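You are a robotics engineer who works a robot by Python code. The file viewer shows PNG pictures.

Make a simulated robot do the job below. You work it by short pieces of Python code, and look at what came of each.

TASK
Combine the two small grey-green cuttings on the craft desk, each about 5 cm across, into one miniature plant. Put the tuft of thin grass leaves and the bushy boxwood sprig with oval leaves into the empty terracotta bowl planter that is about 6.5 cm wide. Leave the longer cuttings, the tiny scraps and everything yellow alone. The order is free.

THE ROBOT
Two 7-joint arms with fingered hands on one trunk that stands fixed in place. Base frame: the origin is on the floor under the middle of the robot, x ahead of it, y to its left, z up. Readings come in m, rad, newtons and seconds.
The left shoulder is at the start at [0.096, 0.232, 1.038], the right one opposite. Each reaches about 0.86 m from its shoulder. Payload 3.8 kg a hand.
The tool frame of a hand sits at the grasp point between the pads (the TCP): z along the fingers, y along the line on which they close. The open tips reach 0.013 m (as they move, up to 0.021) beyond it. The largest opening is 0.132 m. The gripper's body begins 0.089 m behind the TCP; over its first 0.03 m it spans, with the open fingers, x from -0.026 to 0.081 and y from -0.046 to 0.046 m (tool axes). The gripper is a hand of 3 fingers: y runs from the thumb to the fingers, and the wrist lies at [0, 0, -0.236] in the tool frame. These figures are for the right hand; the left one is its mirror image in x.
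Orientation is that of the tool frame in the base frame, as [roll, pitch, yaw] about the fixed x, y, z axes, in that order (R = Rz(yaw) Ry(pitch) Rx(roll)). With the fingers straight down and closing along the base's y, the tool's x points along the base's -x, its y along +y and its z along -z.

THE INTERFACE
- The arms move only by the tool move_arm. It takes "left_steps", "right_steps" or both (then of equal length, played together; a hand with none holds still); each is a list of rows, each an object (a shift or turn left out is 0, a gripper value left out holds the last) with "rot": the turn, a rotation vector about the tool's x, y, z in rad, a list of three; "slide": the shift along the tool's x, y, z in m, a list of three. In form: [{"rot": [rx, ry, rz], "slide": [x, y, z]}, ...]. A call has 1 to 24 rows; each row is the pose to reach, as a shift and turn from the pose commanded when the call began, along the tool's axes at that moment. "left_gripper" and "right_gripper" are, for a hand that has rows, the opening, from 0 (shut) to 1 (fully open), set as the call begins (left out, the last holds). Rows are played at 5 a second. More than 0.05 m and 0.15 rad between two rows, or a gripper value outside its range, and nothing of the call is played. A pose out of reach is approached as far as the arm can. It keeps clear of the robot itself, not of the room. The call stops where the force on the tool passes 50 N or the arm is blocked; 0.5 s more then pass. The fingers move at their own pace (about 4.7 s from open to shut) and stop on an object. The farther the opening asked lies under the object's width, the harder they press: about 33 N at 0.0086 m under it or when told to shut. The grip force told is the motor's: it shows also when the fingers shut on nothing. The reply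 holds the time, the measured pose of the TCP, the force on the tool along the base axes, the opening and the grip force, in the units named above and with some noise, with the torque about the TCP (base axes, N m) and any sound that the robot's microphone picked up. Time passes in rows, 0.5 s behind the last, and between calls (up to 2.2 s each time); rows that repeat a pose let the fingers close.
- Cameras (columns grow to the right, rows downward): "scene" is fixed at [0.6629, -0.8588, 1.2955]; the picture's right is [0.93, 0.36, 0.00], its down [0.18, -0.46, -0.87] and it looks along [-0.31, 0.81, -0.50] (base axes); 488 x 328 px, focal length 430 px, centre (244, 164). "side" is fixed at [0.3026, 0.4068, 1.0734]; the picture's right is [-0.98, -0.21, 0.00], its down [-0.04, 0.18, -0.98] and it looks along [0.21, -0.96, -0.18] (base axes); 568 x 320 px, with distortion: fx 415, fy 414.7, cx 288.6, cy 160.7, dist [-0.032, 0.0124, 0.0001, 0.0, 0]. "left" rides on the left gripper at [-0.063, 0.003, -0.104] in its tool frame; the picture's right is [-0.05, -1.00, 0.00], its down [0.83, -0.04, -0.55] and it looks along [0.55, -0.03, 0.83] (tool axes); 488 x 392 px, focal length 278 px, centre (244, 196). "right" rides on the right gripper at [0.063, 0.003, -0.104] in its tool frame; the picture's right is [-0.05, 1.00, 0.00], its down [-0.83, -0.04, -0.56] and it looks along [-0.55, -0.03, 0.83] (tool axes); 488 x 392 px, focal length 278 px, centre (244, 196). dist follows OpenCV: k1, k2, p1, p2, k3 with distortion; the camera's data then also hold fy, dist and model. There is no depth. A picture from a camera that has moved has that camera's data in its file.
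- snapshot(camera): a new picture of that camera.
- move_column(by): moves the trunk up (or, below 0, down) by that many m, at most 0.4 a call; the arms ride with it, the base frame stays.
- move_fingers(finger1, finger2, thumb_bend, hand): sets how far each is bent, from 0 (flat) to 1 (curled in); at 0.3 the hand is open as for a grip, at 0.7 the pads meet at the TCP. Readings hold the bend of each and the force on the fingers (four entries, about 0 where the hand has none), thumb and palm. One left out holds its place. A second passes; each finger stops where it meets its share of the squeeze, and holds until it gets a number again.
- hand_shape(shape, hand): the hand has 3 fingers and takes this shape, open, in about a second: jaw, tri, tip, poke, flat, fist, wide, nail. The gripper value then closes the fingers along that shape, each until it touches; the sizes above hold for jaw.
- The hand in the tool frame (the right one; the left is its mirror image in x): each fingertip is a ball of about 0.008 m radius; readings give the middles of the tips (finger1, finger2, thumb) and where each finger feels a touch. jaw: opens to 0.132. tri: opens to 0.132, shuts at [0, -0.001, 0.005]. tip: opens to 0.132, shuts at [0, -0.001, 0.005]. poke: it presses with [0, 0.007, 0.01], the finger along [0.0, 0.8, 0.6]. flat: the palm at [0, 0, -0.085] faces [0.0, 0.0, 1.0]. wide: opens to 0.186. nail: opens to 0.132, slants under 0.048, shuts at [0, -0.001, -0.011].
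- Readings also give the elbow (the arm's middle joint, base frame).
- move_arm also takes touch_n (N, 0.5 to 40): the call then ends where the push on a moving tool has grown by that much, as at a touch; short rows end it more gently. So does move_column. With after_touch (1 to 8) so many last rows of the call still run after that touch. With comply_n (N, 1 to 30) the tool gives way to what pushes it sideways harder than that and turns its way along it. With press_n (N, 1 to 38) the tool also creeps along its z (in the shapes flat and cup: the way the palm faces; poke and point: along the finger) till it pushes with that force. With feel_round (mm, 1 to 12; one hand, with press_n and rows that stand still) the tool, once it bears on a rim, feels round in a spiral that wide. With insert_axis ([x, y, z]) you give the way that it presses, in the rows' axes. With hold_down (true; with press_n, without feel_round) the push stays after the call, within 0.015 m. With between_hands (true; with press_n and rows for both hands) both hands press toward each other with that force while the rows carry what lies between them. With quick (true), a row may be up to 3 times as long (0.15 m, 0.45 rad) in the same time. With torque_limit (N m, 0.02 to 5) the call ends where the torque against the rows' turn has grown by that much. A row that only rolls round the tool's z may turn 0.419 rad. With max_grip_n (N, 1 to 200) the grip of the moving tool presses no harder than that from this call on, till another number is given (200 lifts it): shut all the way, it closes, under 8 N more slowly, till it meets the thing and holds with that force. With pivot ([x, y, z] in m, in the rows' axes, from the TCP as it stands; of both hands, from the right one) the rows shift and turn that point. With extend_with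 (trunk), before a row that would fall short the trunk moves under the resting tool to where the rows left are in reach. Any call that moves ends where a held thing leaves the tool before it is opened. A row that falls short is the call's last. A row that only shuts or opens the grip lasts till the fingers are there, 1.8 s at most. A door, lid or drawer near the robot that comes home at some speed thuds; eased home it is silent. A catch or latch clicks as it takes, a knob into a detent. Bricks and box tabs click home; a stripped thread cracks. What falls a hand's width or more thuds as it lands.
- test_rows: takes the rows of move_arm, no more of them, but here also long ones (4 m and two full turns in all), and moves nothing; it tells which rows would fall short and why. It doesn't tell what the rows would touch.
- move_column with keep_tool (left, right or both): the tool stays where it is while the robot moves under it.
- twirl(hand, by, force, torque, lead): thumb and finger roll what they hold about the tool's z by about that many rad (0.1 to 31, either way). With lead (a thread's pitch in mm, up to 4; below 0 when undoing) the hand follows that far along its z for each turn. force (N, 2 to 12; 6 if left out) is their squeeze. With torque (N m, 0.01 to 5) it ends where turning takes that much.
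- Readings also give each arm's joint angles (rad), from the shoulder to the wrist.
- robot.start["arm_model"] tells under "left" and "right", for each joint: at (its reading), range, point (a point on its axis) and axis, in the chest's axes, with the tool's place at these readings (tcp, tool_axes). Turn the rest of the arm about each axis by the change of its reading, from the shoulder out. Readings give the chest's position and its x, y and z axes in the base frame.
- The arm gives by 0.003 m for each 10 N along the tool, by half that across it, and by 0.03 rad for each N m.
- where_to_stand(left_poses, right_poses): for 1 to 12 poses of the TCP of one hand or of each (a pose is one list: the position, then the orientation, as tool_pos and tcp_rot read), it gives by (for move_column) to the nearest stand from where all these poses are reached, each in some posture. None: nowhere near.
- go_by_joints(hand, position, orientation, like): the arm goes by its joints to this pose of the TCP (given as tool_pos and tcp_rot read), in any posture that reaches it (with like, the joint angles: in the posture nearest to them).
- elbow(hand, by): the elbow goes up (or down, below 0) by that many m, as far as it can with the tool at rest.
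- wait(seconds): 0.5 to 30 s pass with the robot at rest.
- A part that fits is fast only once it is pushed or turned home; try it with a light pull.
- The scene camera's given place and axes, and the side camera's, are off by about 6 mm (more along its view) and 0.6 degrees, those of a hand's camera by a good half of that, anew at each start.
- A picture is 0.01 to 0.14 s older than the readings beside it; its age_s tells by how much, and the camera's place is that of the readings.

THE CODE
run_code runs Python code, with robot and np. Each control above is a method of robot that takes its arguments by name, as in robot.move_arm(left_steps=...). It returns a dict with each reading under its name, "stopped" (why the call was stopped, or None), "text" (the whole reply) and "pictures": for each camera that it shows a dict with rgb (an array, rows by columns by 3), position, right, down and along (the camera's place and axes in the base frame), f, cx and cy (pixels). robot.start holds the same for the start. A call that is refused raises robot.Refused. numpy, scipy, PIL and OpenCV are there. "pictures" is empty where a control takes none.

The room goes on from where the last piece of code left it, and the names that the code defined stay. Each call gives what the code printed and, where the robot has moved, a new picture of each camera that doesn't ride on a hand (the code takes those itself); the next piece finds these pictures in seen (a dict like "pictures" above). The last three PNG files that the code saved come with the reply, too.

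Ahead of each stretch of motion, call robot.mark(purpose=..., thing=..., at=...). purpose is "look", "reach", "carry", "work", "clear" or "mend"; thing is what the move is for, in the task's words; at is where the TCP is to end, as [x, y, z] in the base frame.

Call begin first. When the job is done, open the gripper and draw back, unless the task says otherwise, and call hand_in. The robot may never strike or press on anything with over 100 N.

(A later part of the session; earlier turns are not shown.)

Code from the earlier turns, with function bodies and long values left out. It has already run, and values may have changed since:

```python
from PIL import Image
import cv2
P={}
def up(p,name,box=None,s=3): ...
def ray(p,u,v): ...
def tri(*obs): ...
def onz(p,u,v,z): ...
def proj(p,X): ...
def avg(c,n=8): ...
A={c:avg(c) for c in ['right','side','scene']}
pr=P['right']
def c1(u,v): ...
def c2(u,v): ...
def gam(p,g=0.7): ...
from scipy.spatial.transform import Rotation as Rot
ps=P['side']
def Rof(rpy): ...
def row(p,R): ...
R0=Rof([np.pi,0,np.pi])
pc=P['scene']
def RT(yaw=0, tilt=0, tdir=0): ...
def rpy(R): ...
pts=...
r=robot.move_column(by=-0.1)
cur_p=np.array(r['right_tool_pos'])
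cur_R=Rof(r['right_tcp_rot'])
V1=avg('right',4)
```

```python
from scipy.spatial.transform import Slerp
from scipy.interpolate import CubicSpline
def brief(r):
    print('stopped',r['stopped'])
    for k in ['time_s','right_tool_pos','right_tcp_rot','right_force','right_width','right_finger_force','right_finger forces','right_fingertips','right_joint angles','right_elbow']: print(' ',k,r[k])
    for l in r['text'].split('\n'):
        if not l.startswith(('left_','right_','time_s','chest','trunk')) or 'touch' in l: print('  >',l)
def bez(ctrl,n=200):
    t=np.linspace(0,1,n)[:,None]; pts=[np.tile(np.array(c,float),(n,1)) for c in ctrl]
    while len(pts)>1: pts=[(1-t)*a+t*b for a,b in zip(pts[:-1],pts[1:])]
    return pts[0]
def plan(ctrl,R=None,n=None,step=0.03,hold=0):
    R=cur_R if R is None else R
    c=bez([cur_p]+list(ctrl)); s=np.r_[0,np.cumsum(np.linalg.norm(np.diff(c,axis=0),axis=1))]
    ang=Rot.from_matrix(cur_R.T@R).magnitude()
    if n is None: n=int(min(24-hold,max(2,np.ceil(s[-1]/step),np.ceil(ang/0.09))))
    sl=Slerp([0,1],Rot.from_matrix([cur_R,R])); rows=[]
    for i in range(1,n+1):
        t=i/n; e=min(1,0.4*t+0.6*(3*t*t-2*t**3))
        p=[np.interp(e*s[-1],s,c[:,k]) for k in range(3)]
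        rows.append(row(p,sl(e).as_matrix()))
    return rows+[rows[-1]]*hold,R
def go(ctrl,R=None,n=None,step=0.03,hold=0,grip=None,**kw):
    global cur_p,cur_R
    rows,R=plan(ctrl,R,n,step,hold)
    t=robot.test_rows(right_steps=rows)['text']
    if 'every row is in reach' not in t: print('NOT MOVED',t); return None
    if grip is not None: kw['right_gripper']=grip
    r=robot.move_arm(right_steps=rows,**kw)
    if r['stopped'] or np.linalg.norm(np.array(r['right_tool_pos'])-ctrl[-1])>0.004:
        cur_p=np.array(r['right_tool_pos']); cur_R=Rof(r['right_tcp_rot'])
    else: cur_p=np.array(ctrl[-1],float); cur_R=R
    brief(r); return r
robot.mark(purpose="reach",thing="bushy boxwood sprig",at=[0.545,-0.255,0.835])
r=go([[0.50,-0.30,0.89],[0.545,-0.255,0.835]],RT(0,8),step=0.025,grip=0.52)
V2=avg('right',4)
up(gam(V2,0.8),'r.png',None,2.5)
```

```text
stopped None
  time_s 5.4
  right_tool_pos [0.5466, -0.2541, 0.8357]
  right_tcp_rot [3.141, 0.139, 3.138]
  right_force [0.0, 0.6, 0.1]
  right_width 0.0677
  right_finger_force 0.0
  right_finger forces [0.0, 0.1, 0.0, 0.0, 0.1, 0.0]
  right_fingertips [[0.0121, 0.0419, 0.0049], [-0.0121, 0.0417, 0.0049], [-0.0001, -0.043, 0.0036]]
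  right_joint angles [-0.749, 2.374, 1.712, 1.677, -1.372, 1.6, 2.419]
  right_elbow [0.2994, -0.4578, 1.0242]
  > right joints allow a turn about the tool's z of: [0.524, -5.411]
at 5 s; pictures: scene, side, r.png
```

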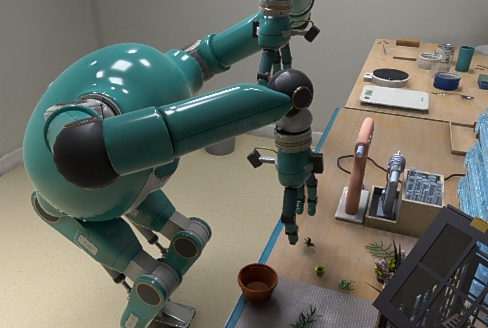

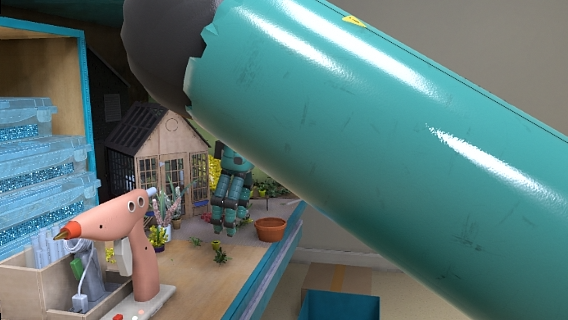

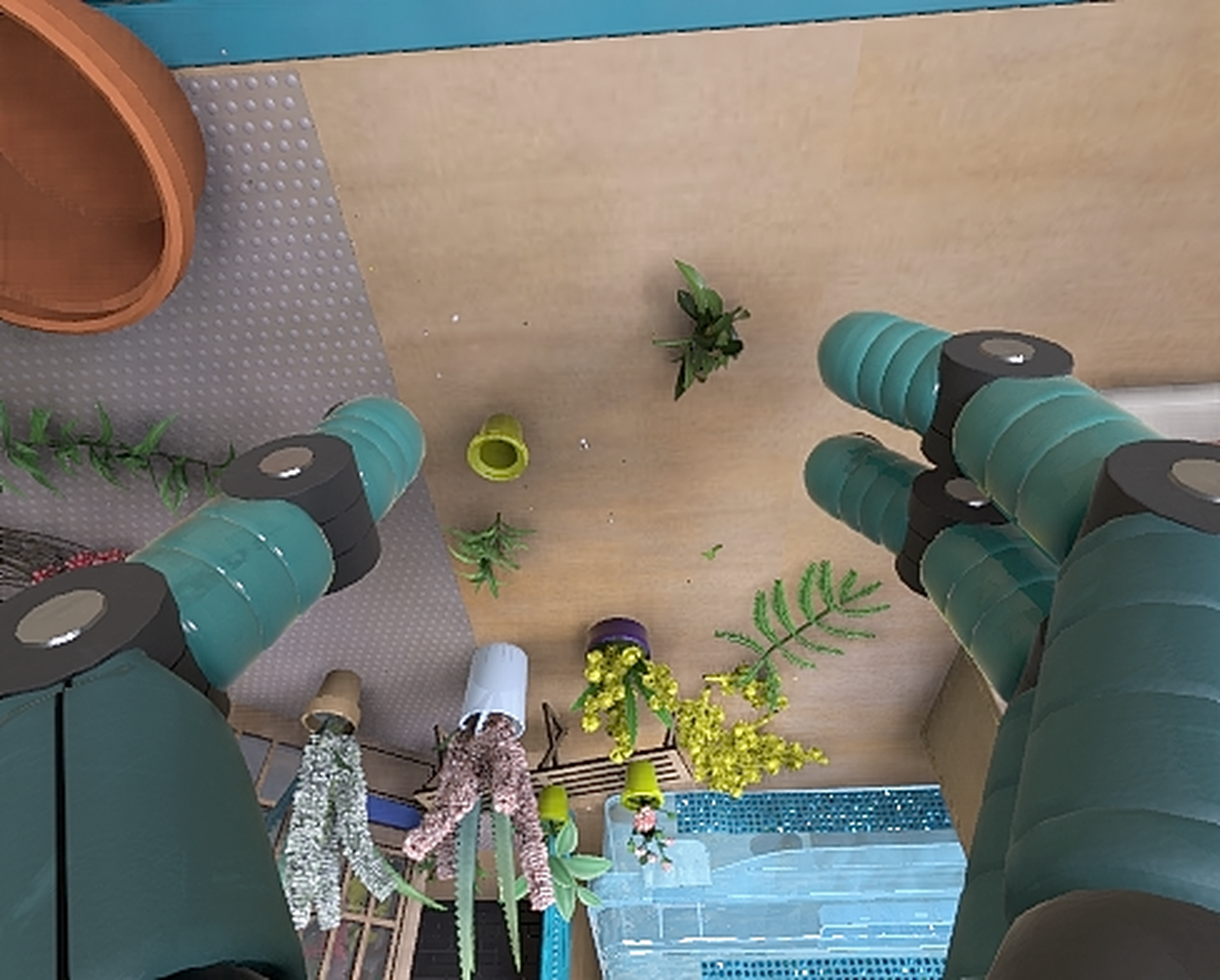

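```python
up(gam(V2,0.6),'b.png',(245,95,315,170),12); up(gam(V2,0.8),'a.png',(165,190,230,250),14)
up(gam(V1,0.7),'c.png',(85,255,205,375),8)
print('yellow pot rim',tri((V2,498/2.5,455/2.5),(V1,954/2.5,739/2.5),(pr,230+765/6,180+393/6)))
print('speck',tri((V2,712/2.5,551/2.5),(pr,230+934/6,180+493/6)))
print('A',tri((V2,490/2.5,550/2.5),(V1,911/2.5,778/2.5),(pr,230+690/6,180+487/6)))
print('mat corner',tri((V2,298/2.5,66/2.5),(V1,925/2.5,595/2.5),(pr,230+700/6,180+83/6)))
print('B',tri((V2,705/2.5,335/2.5),(ps,180+645/16,225+520/16)),tri((V2,705/2.5,335/2.5),(pc,295+200/14,230+190/14)))
for u,v in [(676,260),(677,400),(654,342),(750,313)]: print(onz(V2,u/2.5,v/2.5,0.775))
for u,v in [(498,513),(496,598),(450,532),(534,530)]: print(onz(V2,u/2.5,v/2.5,0.768))
```

```text
yellow pot rim (array([ 0.5911, -0.2872,  0.777 ]), [0.0007, 0.001, 0.0009])
speck (array([ 0.6435, -0.2243,  0.769 ]), [0.0002, 0.0002])
A (array([ 0.6379, -0.2986,  0.7686]), [0.0007, 0.001, 0.0012])
mat corner (array([ 0.4967, -0.3155,  0.7616]), [0.0011, 0.0009, 0.0016])
B (array([ 0.5598, -0.2302,  0.7764]), [0.002, 0.002]) (array([ 0.5552, -0.2327,  0.7729]), [0.0045, 0.0045])
[ 0.5385 -0.2378  0.775 ]
[ 0.5775 -0.2372  0.775 ]
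[ 0.5596 -0.2432  0.775 ]
[ 0.553  -0.2196  0.775 ]
[ 0.6226 -0.2937  0.768 ]
[ 0.6646 -0.3012  0.768 ]
[ 0.6301 -0.3108  0.768 ]
[ 0.631  -0.2831  0.768 ]
at 5 s; pictures: b.png, a.png, c.png
```

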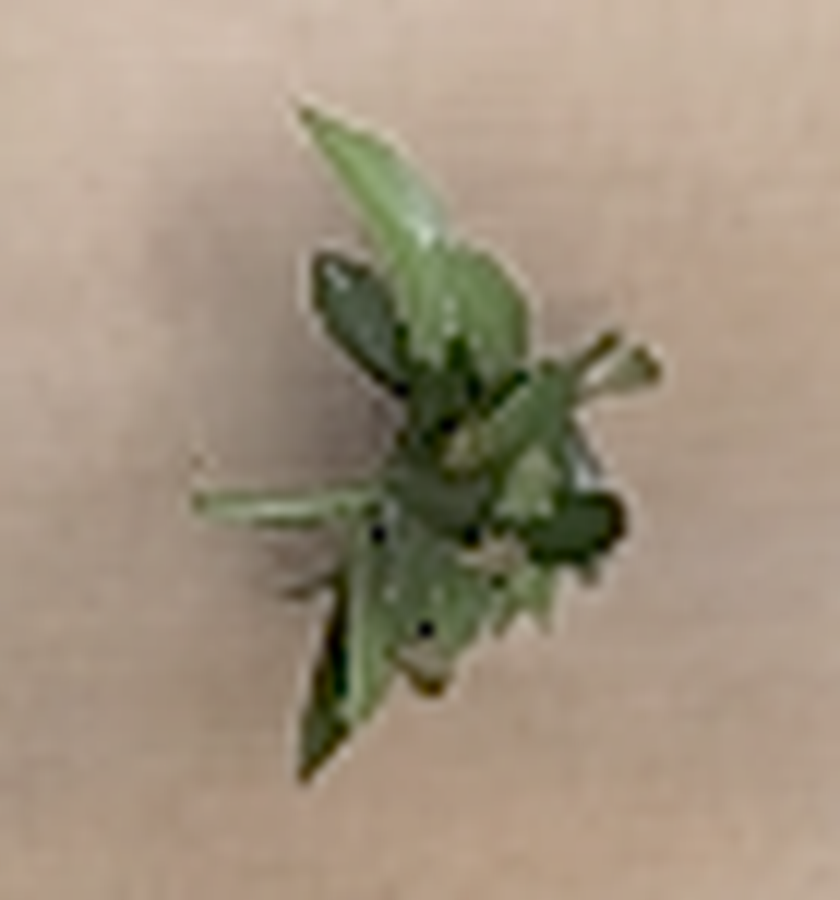

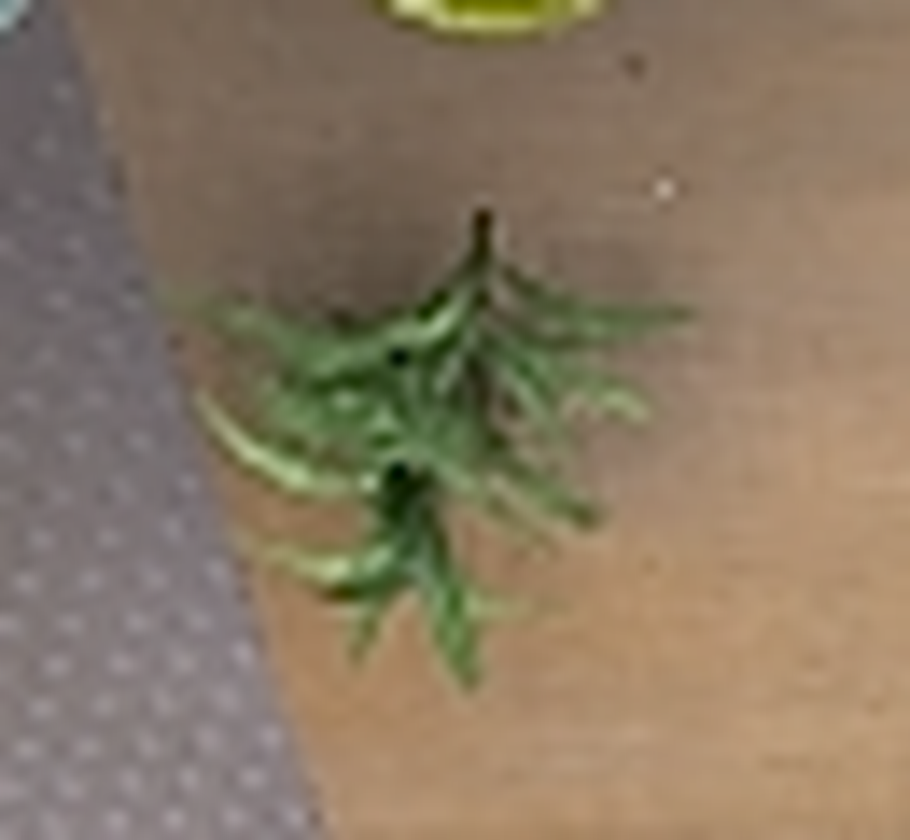

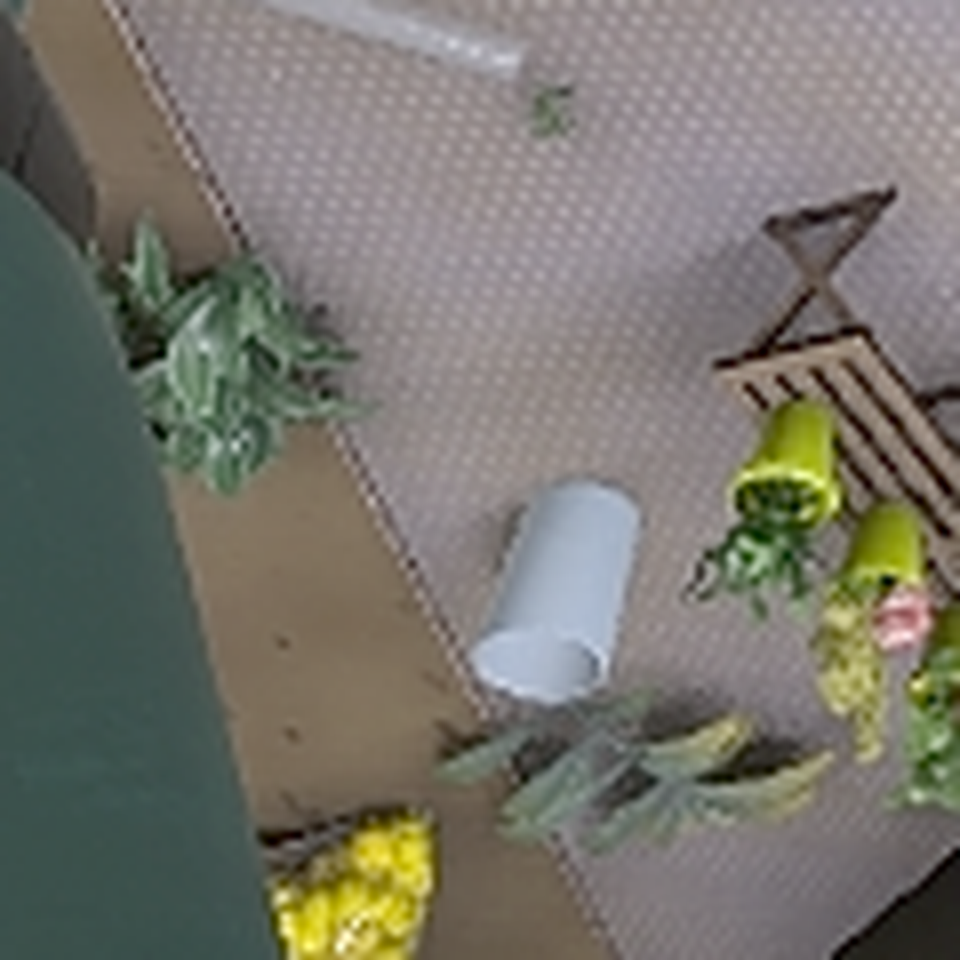

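```python
def overlay(V,r,name,extra=[],s=2.5,g=0.8):
    im=cv2.resize(np.array(gam(V,g)['rgb']),None,fx=s,fy=s,interpolation=cv2.INTER_CUBIC)
    p=np.array(r['right_tool_pos']);R=Rof(r['right_tcp_rot'])
    for t in r['right_fingertips']:
        X=p+R@np.array(t); uv=proj(V,X)*s; z=(X-V['position'])@V['along']
        cv2.circle(im,tuple(int(a) for a in uv),int(0.008/z*V['f']*s),(255,0,0),1)
    for X in extra:
        uv=proj(V,X)*s; cv2.circle(im,tuple(int(a) for a in uv),2,(0,0,255),-1)
    Image.fromarray(im).save(name)
from scipy.optimize import least_squares
obs=[(V1,u/2.5,v/2.5) for u,v in [(770,668),(780,695),(820,709),(860,705),(900,682),(916,650),(905,622)]]+[(pr,230+u/6,180+v/6) for u,v in [(394,200),(420,265),(510,302),(590,285),(655,230),(674,170),(640,105)]]+[(V2,u/2.5,v/2.5) for u,v in [(0,323),(80,334),(140,318),(185,270),(196,205),(160,115),(100,40)]]
def res(x): return [np.linalg.norm((lambda o,d:o+d*(x[2]-o[2])/d[2])(*ray(p,u,v))[:2]-x[:2])-x[3] for p,u,v in obs]
f=least_squares(res,[0.5,-0.365,0.795,0.033]); print(f.x.round(4),np.round(f.fun,4))
bowl=f.x
ring=[[bowl[0]+bowl[3]*np.cos(a),bowl[1]+bowl[3]*np.sin(a),bowl[2]] for a in np.linspace(0,6.28,40)]
rr=robot.snapshot(camera='right'); print(rr.keys())
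overlay(V2,rr if 'right_tool_pos' in rr else r,'r.png',ring)
# desk height from mat's edge and specks
print(tri((V2,584/2.5,443/2.5),(V1,984/2.5,728/2.5)))
for z in (0.755,0.76,0.765):
    print(z,[onz(V2,u/2.5,v/2.5,z)[:2] for u,v in [(298,66),(478,645)]],[onz(V1,u/2.5,v/2.5,z)[:2] for u,v in [(925,595),(870,825)]],[onz(pr,230+u/6,180+v/6,z)[:2] for u,v in [(700,83),(608,600)]])
```

```text
[ 0.5047 -0.3642  0.7947  0.034 ] [ 0.0002  0.0014  0.0001 -0.0005 -0.0016 -0.0016 -0.0003 -0.0016 -0.0017
  0.      0.0006  0.0006  0.0009  0.0007  0.0022  0.0005 -0.0008 -0.0008
  0.0005  0.0006  0.0006]
dict_keys(['stopped', 'text', 'taken', 'pictures'])
(array([ 0.5987, -0.264 ,  0.764 ]), [0.0002, 0.0002])
0.755 [array([ 0.4986, -0.3189]), array([ 0.7101, -0.3178])] [array([ 0.5021, -0.3128]), array([ 0.7099, -0.3088])] [array([ 0.5007, -0.3113]), array([ 0.7043, -0.3103])]
0.76 [array([ 0.4978, -0.3169]), array([ 0.7033, -0.3159])] [array([ 0.4974, -0.3156]), array([ 0.7013, -0.3117])] [array([ 0.4973, -0.3133]), array([ 0.6981, -0.3123])]
0.765 [array([ 0.497, -0.315]), array([ 0.6965, -0.314 ])] [array([ 0.4927, -0.3184]), array([ 0.6926, -0.3145])] [array([ 0.4939, -0.3153]), array([ 0.6919, -0.3144])]
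at 5 s; pictures: r.png
```

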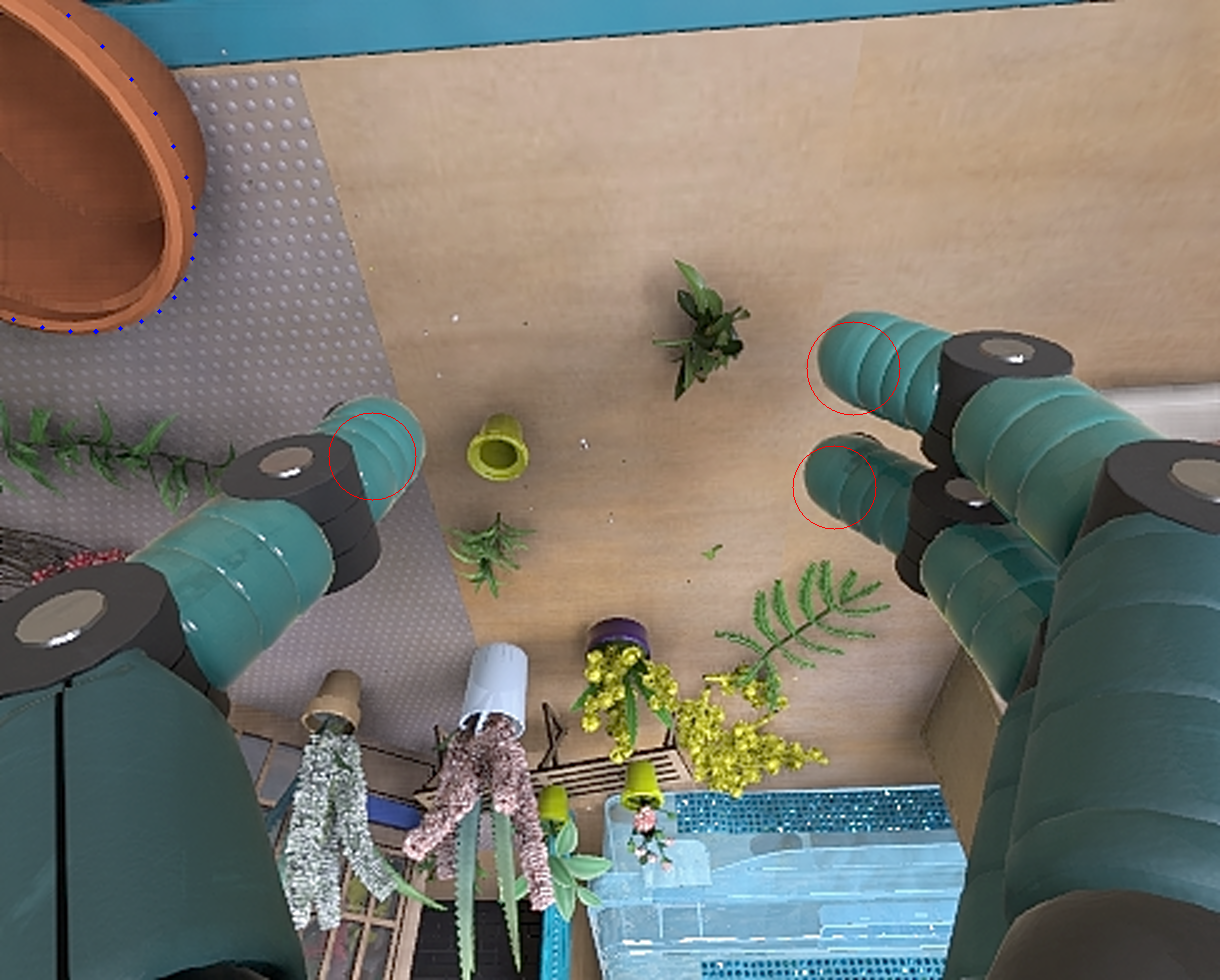

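```python
robot.mark(purpose="reach",thing="bushy boxwood sprig",at=[0.558,-0.232,0.779])
r=go([[0.556,-0.232,0.825],[0.558,-0.232,0.779]],RT(0,5),n=7,grip=0.38)
V3=avg('right',4)
overlay(V3,r,'r.png')
S=avg('side',3); up(gam(S),'s.png',(180,205,290,285),9)
print('B',tri((V2,705/2.5,335/2.5),(V3,244,183)))
```

```text
stopped None
  time_s 7.1
  right_tool_pos [0.5605, -0.2317, 0.7793]
  right_tcp_rot [3.141, 0.091, 3.137]
  right_force [-0.6, 0.1, -0.8]
  right_width 0.0498
  right_finger_force 0.1
  right_finger forces [0.0, 0.0, 0.1, 0.0, 0.0, 0.0]
  right_fingertips [[0.0117, 0.034, 0.0051], [-0.0117, 0.0327, 0.0045], [0.0009, -0.0335, 0.0041]]
  right_joint angles [-0.808, 2.464, 1.628, 1.628, -1.388, 1.499, 2.431]
  right_elbow [0.3173, -0.4385, 1.0121]
  > right joints allow a turn about the tool's z of: [0.524, -5.411]
B (array([ 0.5494, -0.232 ,  0.7923]), [0.0009, 0.0009])
at 7 s; pictures: scene, side, r.png, s.png
```

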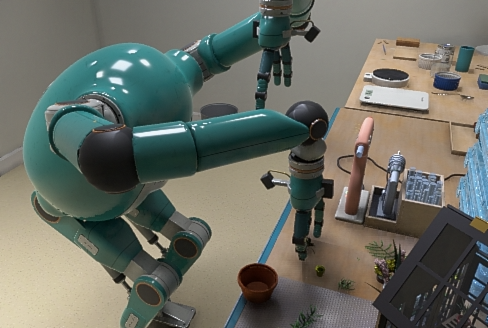

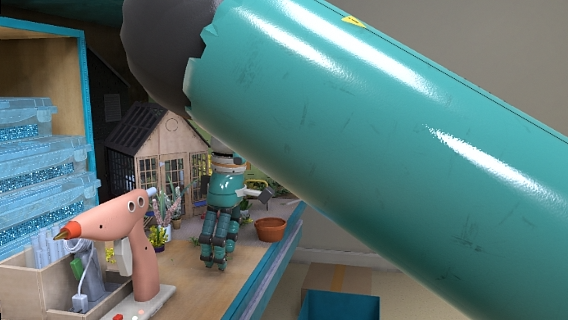

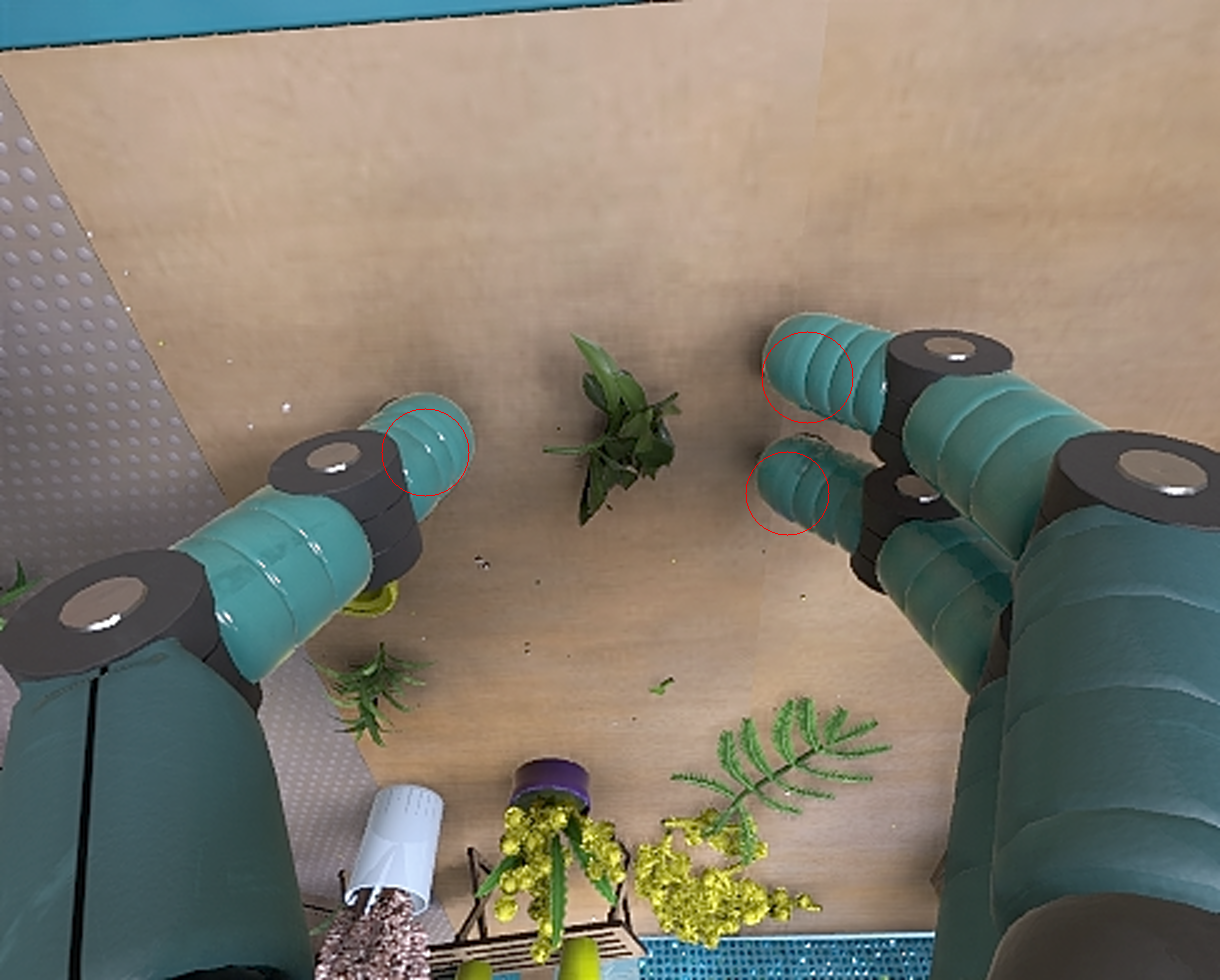

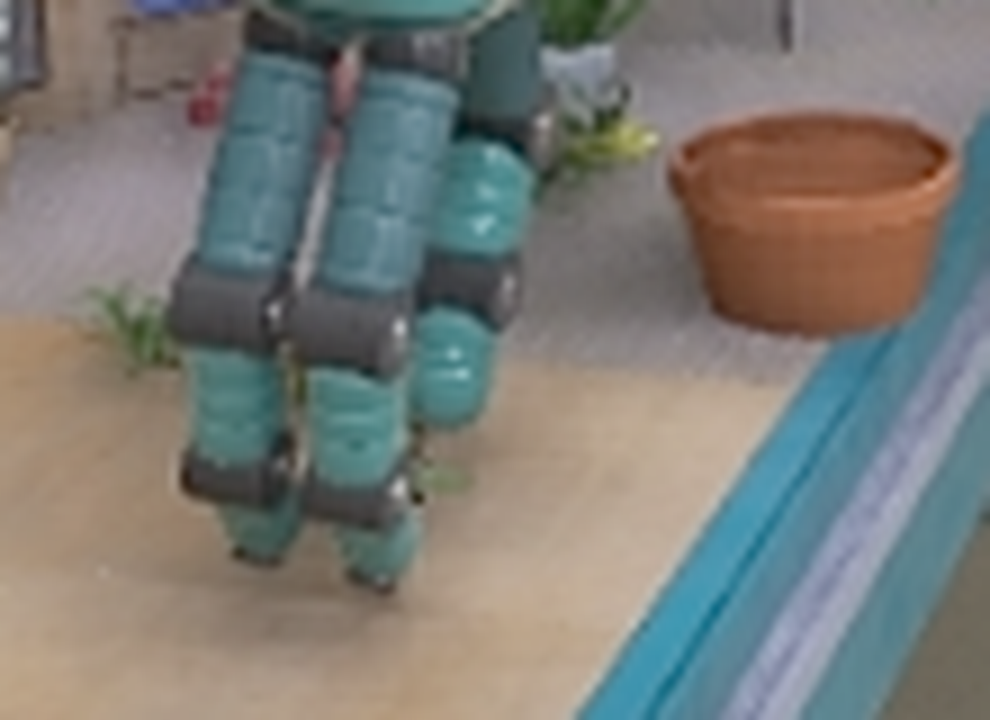

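```python
for a,b in [((676,260),(572,333)),((677,400),(582,525)),((654,342),(544,450)),((750,313),(680,410))]: print(tri((V2,a[0]/2.5,a[1]/2.5),(V3,b[0]/2.5,b[1]/2.5)))
print('A pts')
for a,b in [((498,513),(382,643)),((496,598),(382,745)),((535,531),(432,664)),((519,568),(408,710)),((450,547),(319,691))]: print(tri((V2,a[0]/2.5,a[1]/2.5),(V3,b[0]/2.5,b[1]/2.5)))
still={'rot':[0,0,0],'slide':[0,0,0]}
r=robot.move_arm(right_steps=[still],right_gripper=0.0,max_grip_n=5)
brief(r)
V4=avg('right',3); overlay(V4,r,'r.png')
```

```text
(array([ 0.5414, -0.2373,  0.7683]), [0.0001, 0.0001])
(array([ 0.5726, -0.2378,  0.7821]), [0.0001, 0.0001])
(array([ 0.5573, -0.2433,  0.7793]), [0.0002, 0.0002])
(array([ 0.5527, -0.2197,  0.7759]), [0.0002, 0.0002])
A pts
(array([ 0.6305, -0.2957,  0.7598]), [0.0002, 0.0002])
(array([ 0.6601, -0.3002,  0.7716]), [0.0002, 0.0002])
(array([ 0.639 , -0.2842,  0.7607]), [0.0002, 0.0002])
(array([ 0.6474, -0.2905,  0.7693]), [0.0002, 0.0002])
(array([ 0.6363, -0.3115,  0.7695]), [0.0006, 0.0006])
stopped None
  time_s 9.6
  right_tool_pos [0.5605, -0.2318, 0.7793]
  right_tcp_rot [3.141, 0.091, 3.137]
  right_force [0.1, 0.3, 0.1]
  right_width 0.004
  right_finger_force 3.8
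  right_finger forces [0.6, 2.6, 0.0, 0.1, 3.0, 0.0]
  right_fingertips [[0.0124, 0.0079, 0.0054], [-0.0119, 0.0128, 0.0055], [0.0003, -0.0095, 0.0041]]
  right_joint angles [-0.808, 2.464, 1.628, 1.628, -1.388, 1.499, 2.431]
  right_elbow [0.3173, -0.4385, 1.0121]
  > right_touch: [[0.0084, 0.0007, 0.0034], [-0.0096, 0.0084, 0.0049], [-0.0027, -0.0041, 0.0036]]
  > right joints allow a turn about the tool's z of: [0.524, -5.411]
at 10 s; pictures: scene, side, r.png
```

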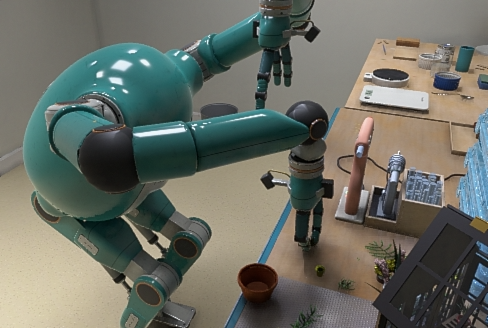

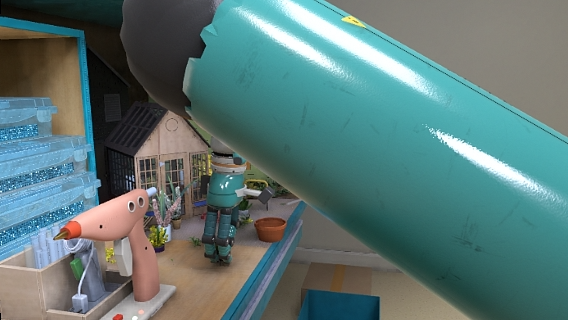

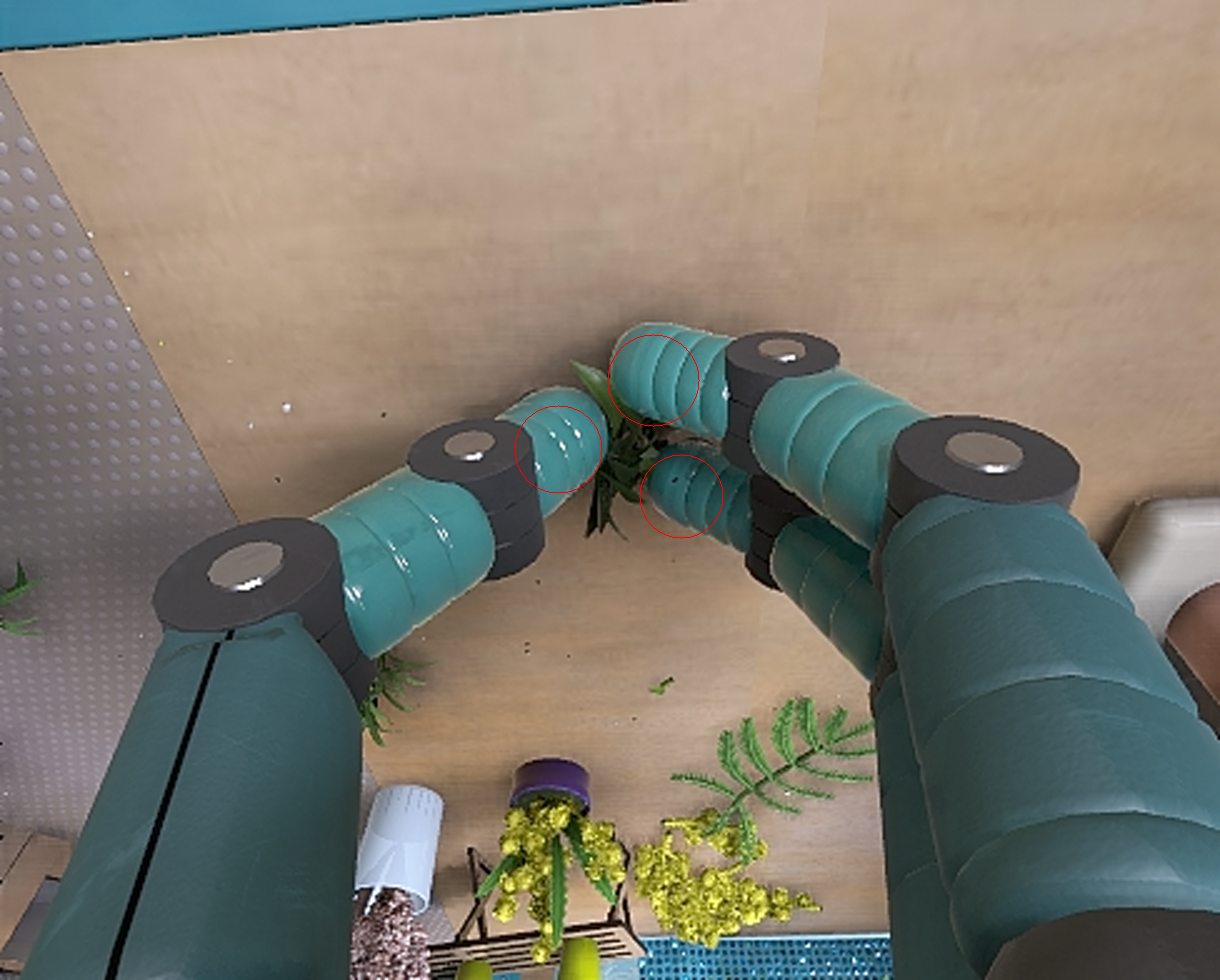

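```python
robot.mark(purpose="carry",thing="bushy boxwood sprig",at=[0.504,-0.366,0.83])
r=go([[0.558,-0.232,0.85],[0.52,-0.33,0.865],[0.504,-0.366,0.83]],n=13)
V5=avg('right',3); overlay(V5,r,'r.png',ring)
S=avg('side',3); up(gam(S),'s.png',(200,175,310,285),8)
C=avg('scene',3); up(gam(C),'c.png',(220,200,370,320),7)
```

```text
stopped None
  time_s 12.6
  right_tool_pos [0.5049, -0.3676, 0.8305]
  right_tcp_rot [-3.139, 0.086, 3.138]
  right_force [-0.1, 0.3, 0.2]
  right_width 0.0039
  right_finger_force 3.2
  right_finger forces [0.6, 2.8, 0.1, 0.0, 3.0, 0.0]
  right_fingertips [[0.0124, 0.0079, 0.0054], [-0.0119, 0.0128, 0.0055], [0.0003, -0.0095, 0.0041]]
  right_joint angles [-0.702, 2.093, 1.6, 1.731, -1.318, 1.623, 2.183]
  right_elbow [0.2272, -0.5145, 1.018]
  > right_touch: [[0.0084, 0.0019, 0.0044], [-0.0101, 0.0079, 0.0052], [-0.0033, -0.004, 0.0034]]
  > right joints allow a turn about the tool's z of: [0.698, -5.061]
at 13 s; pictures: scene, side, r.png, s.png, c.png
```

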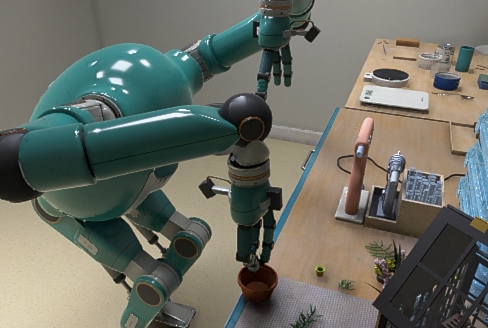

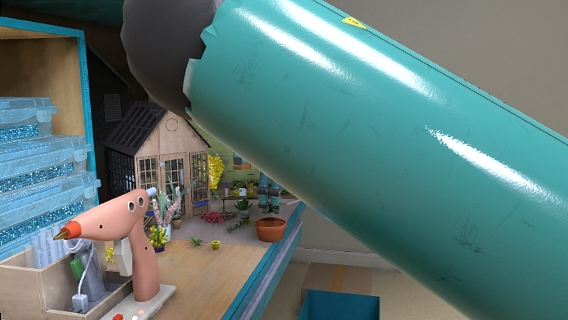

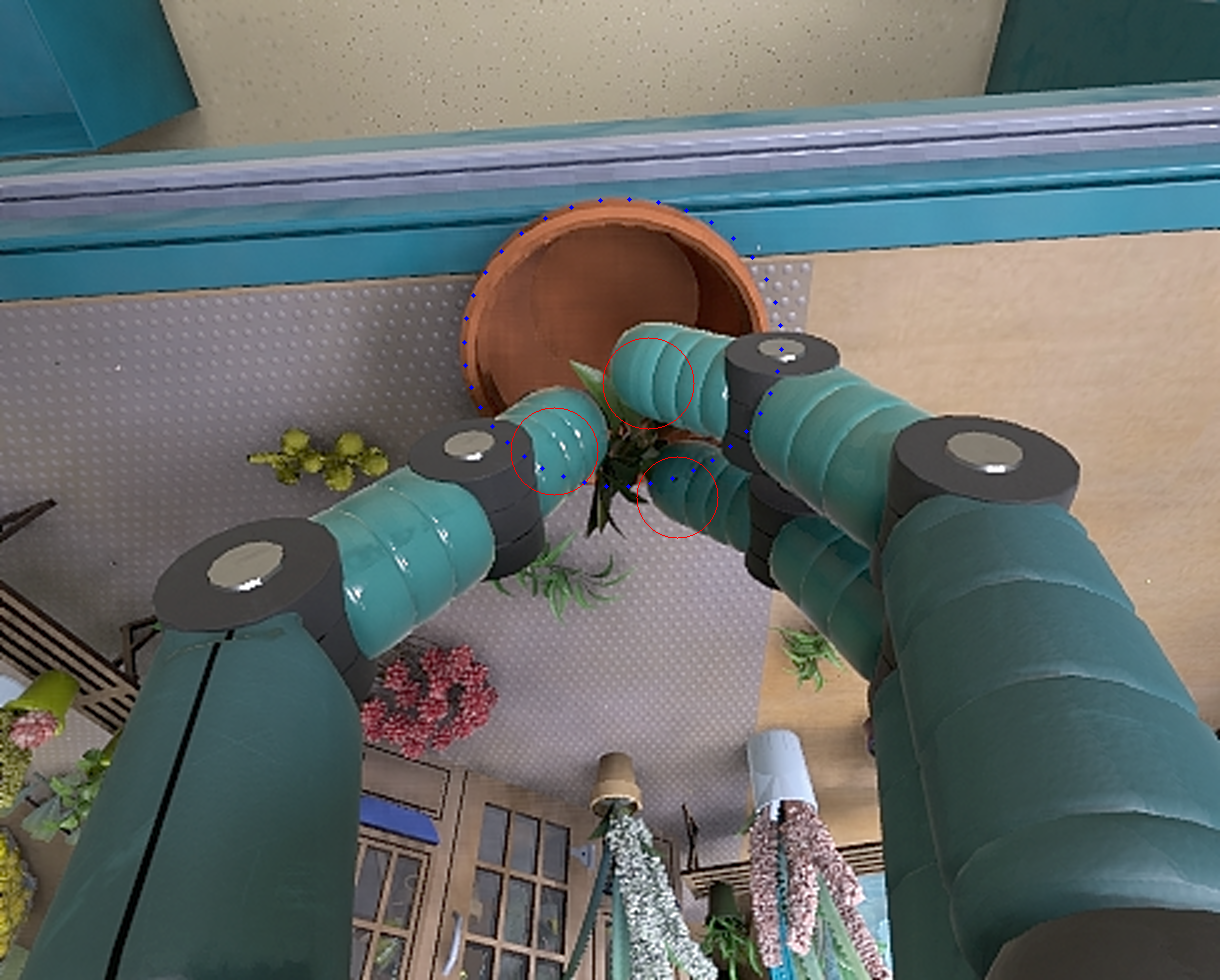

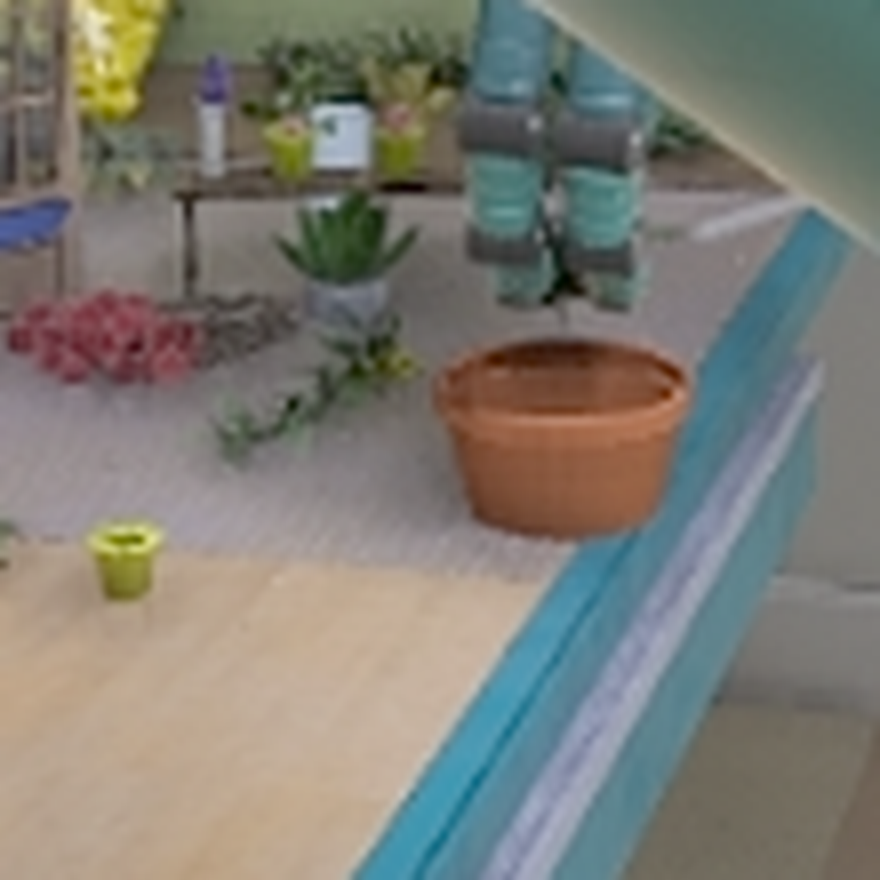

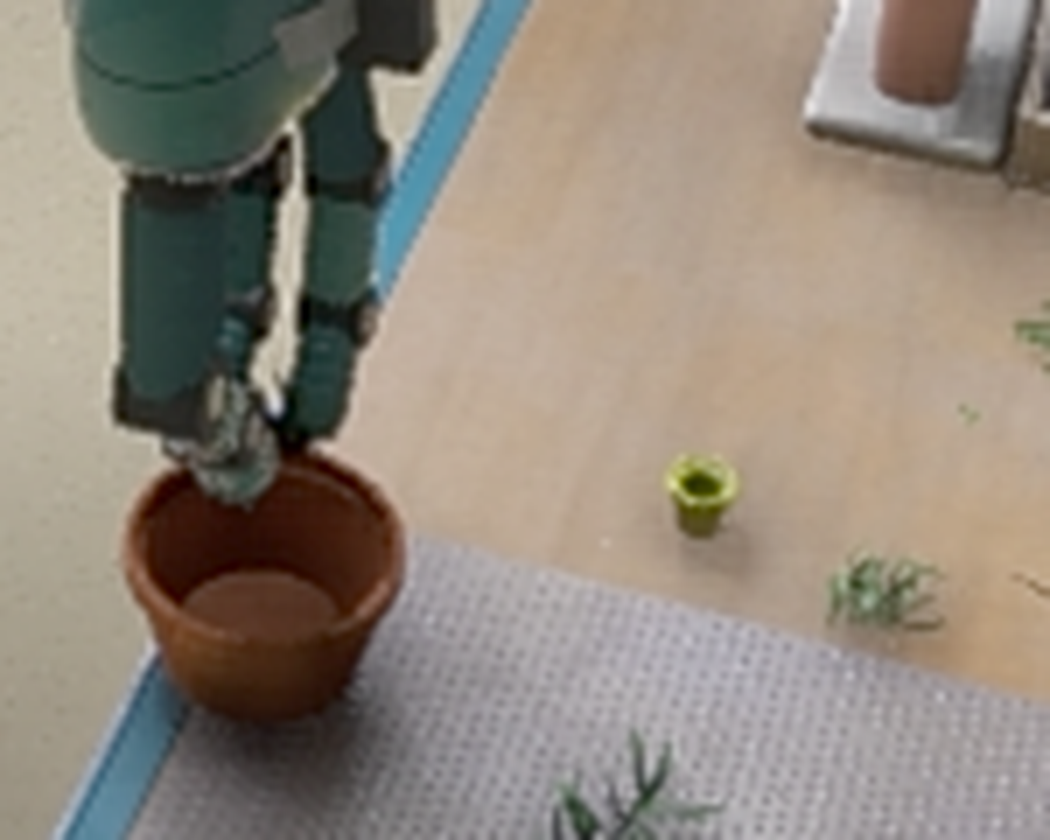

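```python
robot.mark(purpose="carry",thing="bushy boxwood sprig",at=[0.504,-0.368,0.803])
r=go([[0.504,-0.368,0.803]],n=5)
if r and not r['stopped']:
    robot.mark(purpose="clear",thing="bushy boxwood sprig",at=[0.504,-0.368,0.815])
    r=go([[0.504,-0.368,0.815]],n=6,grip=0.28)
V6=avg('right',3); overlay(V6,r,'r.png',ring)
C=avg('scene',3); up(gam(C),'c.png',(220,200,370,320),7)
```

```text
stopped None
  time_s 13.9
  right_tool_pos [0.5045, -0.3683, 0.8034]
  right_tcp_rot [-3.139, 0.086, 3.138]
  right_force [0.3, -0.1, -0.8]
  right_width 0.0035
  right_finger_force 3.7
  right_finger forces [0.6, 3.1, 0.0, 0.0, 3.4, 0.1]
  right_fingertips [[0.0116, 0.0075, 0.0054], [-0.012, 0.0125, 0.0047], [0.0003, -0.0095, 0.0041]]
  right_joint angles [-0.731, 2.082, 1.553, 1.763, -1.337, 1.548, 2.185]
  right_elbow [0.2231, -0.5131, 1.0162]
  > right_touch: [[0.0084, 0.0012, 0.0035], [-0.0102, 0.0084, 0.0044], [-0.0037, -0.004, 0.0039]]
  > right joints allow a turn about the tool's z of: [0.698, -5.061]
stopped None
  time_s 15.5
  right_tool_pos [0.5035, -0.3671, 0.8165]
  right_tcp_rot [-3.139, 0.086, 3.138]
  right_force [-0.1, -0.1, -0.4]
  right_width 0.0369
  right_finger_force 0.1
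  right_finger forces [0.0, 0.0, 0.1, 0.0, 0.0, 0.1]
  right_fingertips [[0.0119, 0.0264, 0.0049], [-0.012, 0.0257, 0.0047], [-0.0005, -0.0262, 0.0043]]
  right_joint angles [-0.705, 2.087, 1.562, 1.747, -1.325, 1.581, 2.183]
  right_elbow [0.226, -0.514, 1.0202]
  > right joints allow a turn about the tool's z of: [0.698, -5.061]
at 16 s; pictures: scene, side, r.png, c.png
```

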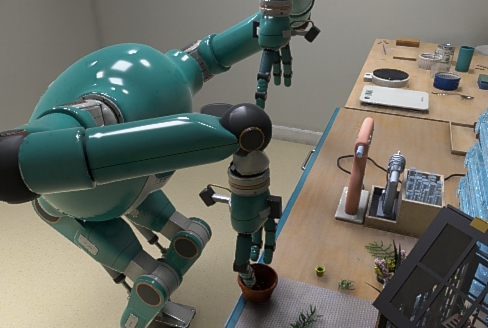

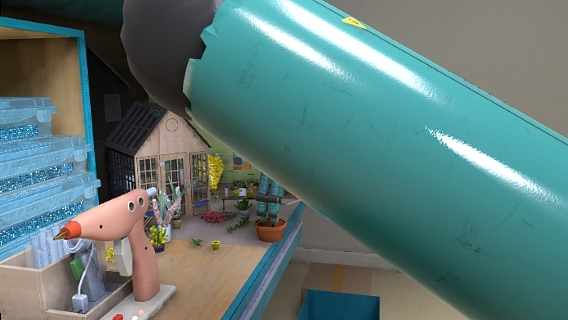

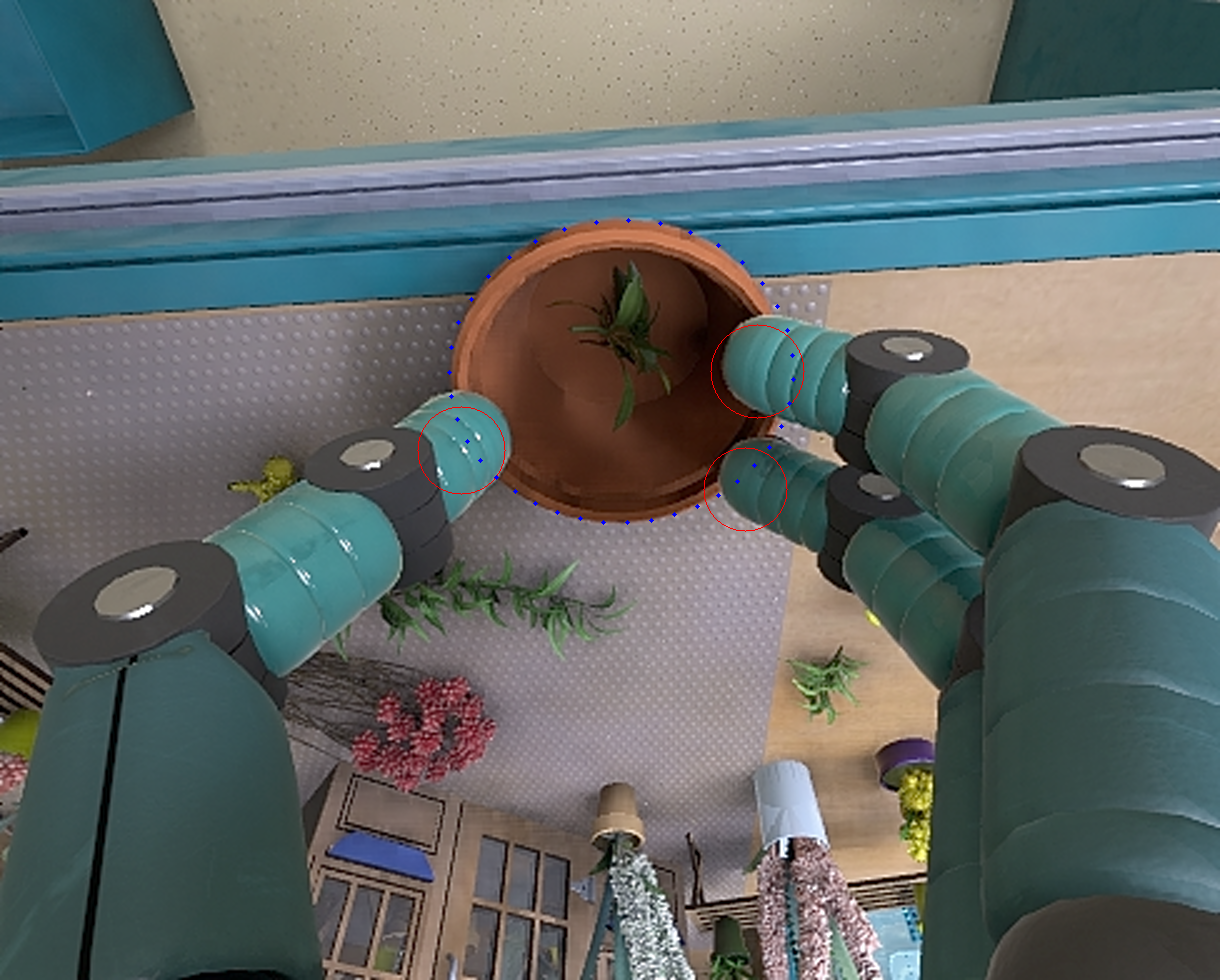

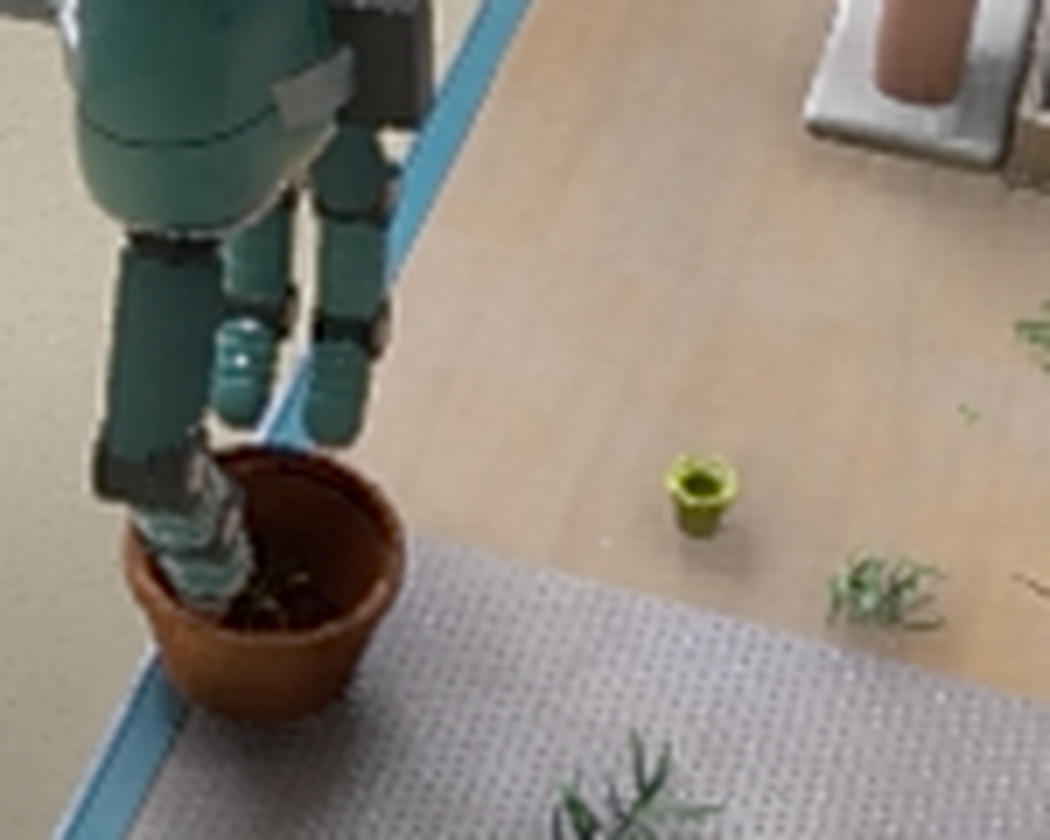

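```python
up(gam(V2,0.8),'a.png',(100,240,300,392),6); up(gam(pr,0.8),'b.png',(285,270,395,360),10); up(gam(A['side'],0.8),'s.png',(140,165,215,260),11)
k=2.5
print('stem',tri((V2,498/k,513/k),(V3,382/k,643/k),(V6,842/k,646/k)))
print('far leaf',tri((V2,496/k,598/k),(V3,382/k,745/k),(V6,830/k,725/k)))
print('right leaf',tri((V2,535/k,531/k),(V3,432/k,664/k),(V6,868/k,663/k)))
print('centre',tri((V2,486/k,548/k),(V3,370/k,686/k),(V6,823/k,682/k)))
print('purple',tri((V2,618/k,640/k),(V3,551/k,785/k),(V6,910/k,765/k)))
print('white base',tri((V2,499/k,645/k),(V3,408/k,786/k),(V6,781/k,761/k)))
```

```text
stem (array([ 0.6267, -0.2942,  0.7632]), [0.0007, 0.0004, 0.0003])
far leaf (array([ 0.6536, -0.2979,  0.7761]), [0.0011, 0.0007, 0.0004])
right leaf (array([ 0.6367, -0.2835,  0.7627]), [0.0004, 0.0003, 0.0001])
centre (array([ 0.6395, -0.2999,  0.7673]), [0.0007, 0.0007, 0.0006])
purple (array([ 0.6956, -0.2581,  0.7665]), [0.0006, 0.001, 0.0014])
white base (array([ 0.704 , -0.3068,  0.7598]), [0.0006, 0.0005, 0.0002])
at 16 s; pictures: a.png, b.png, s.png
```

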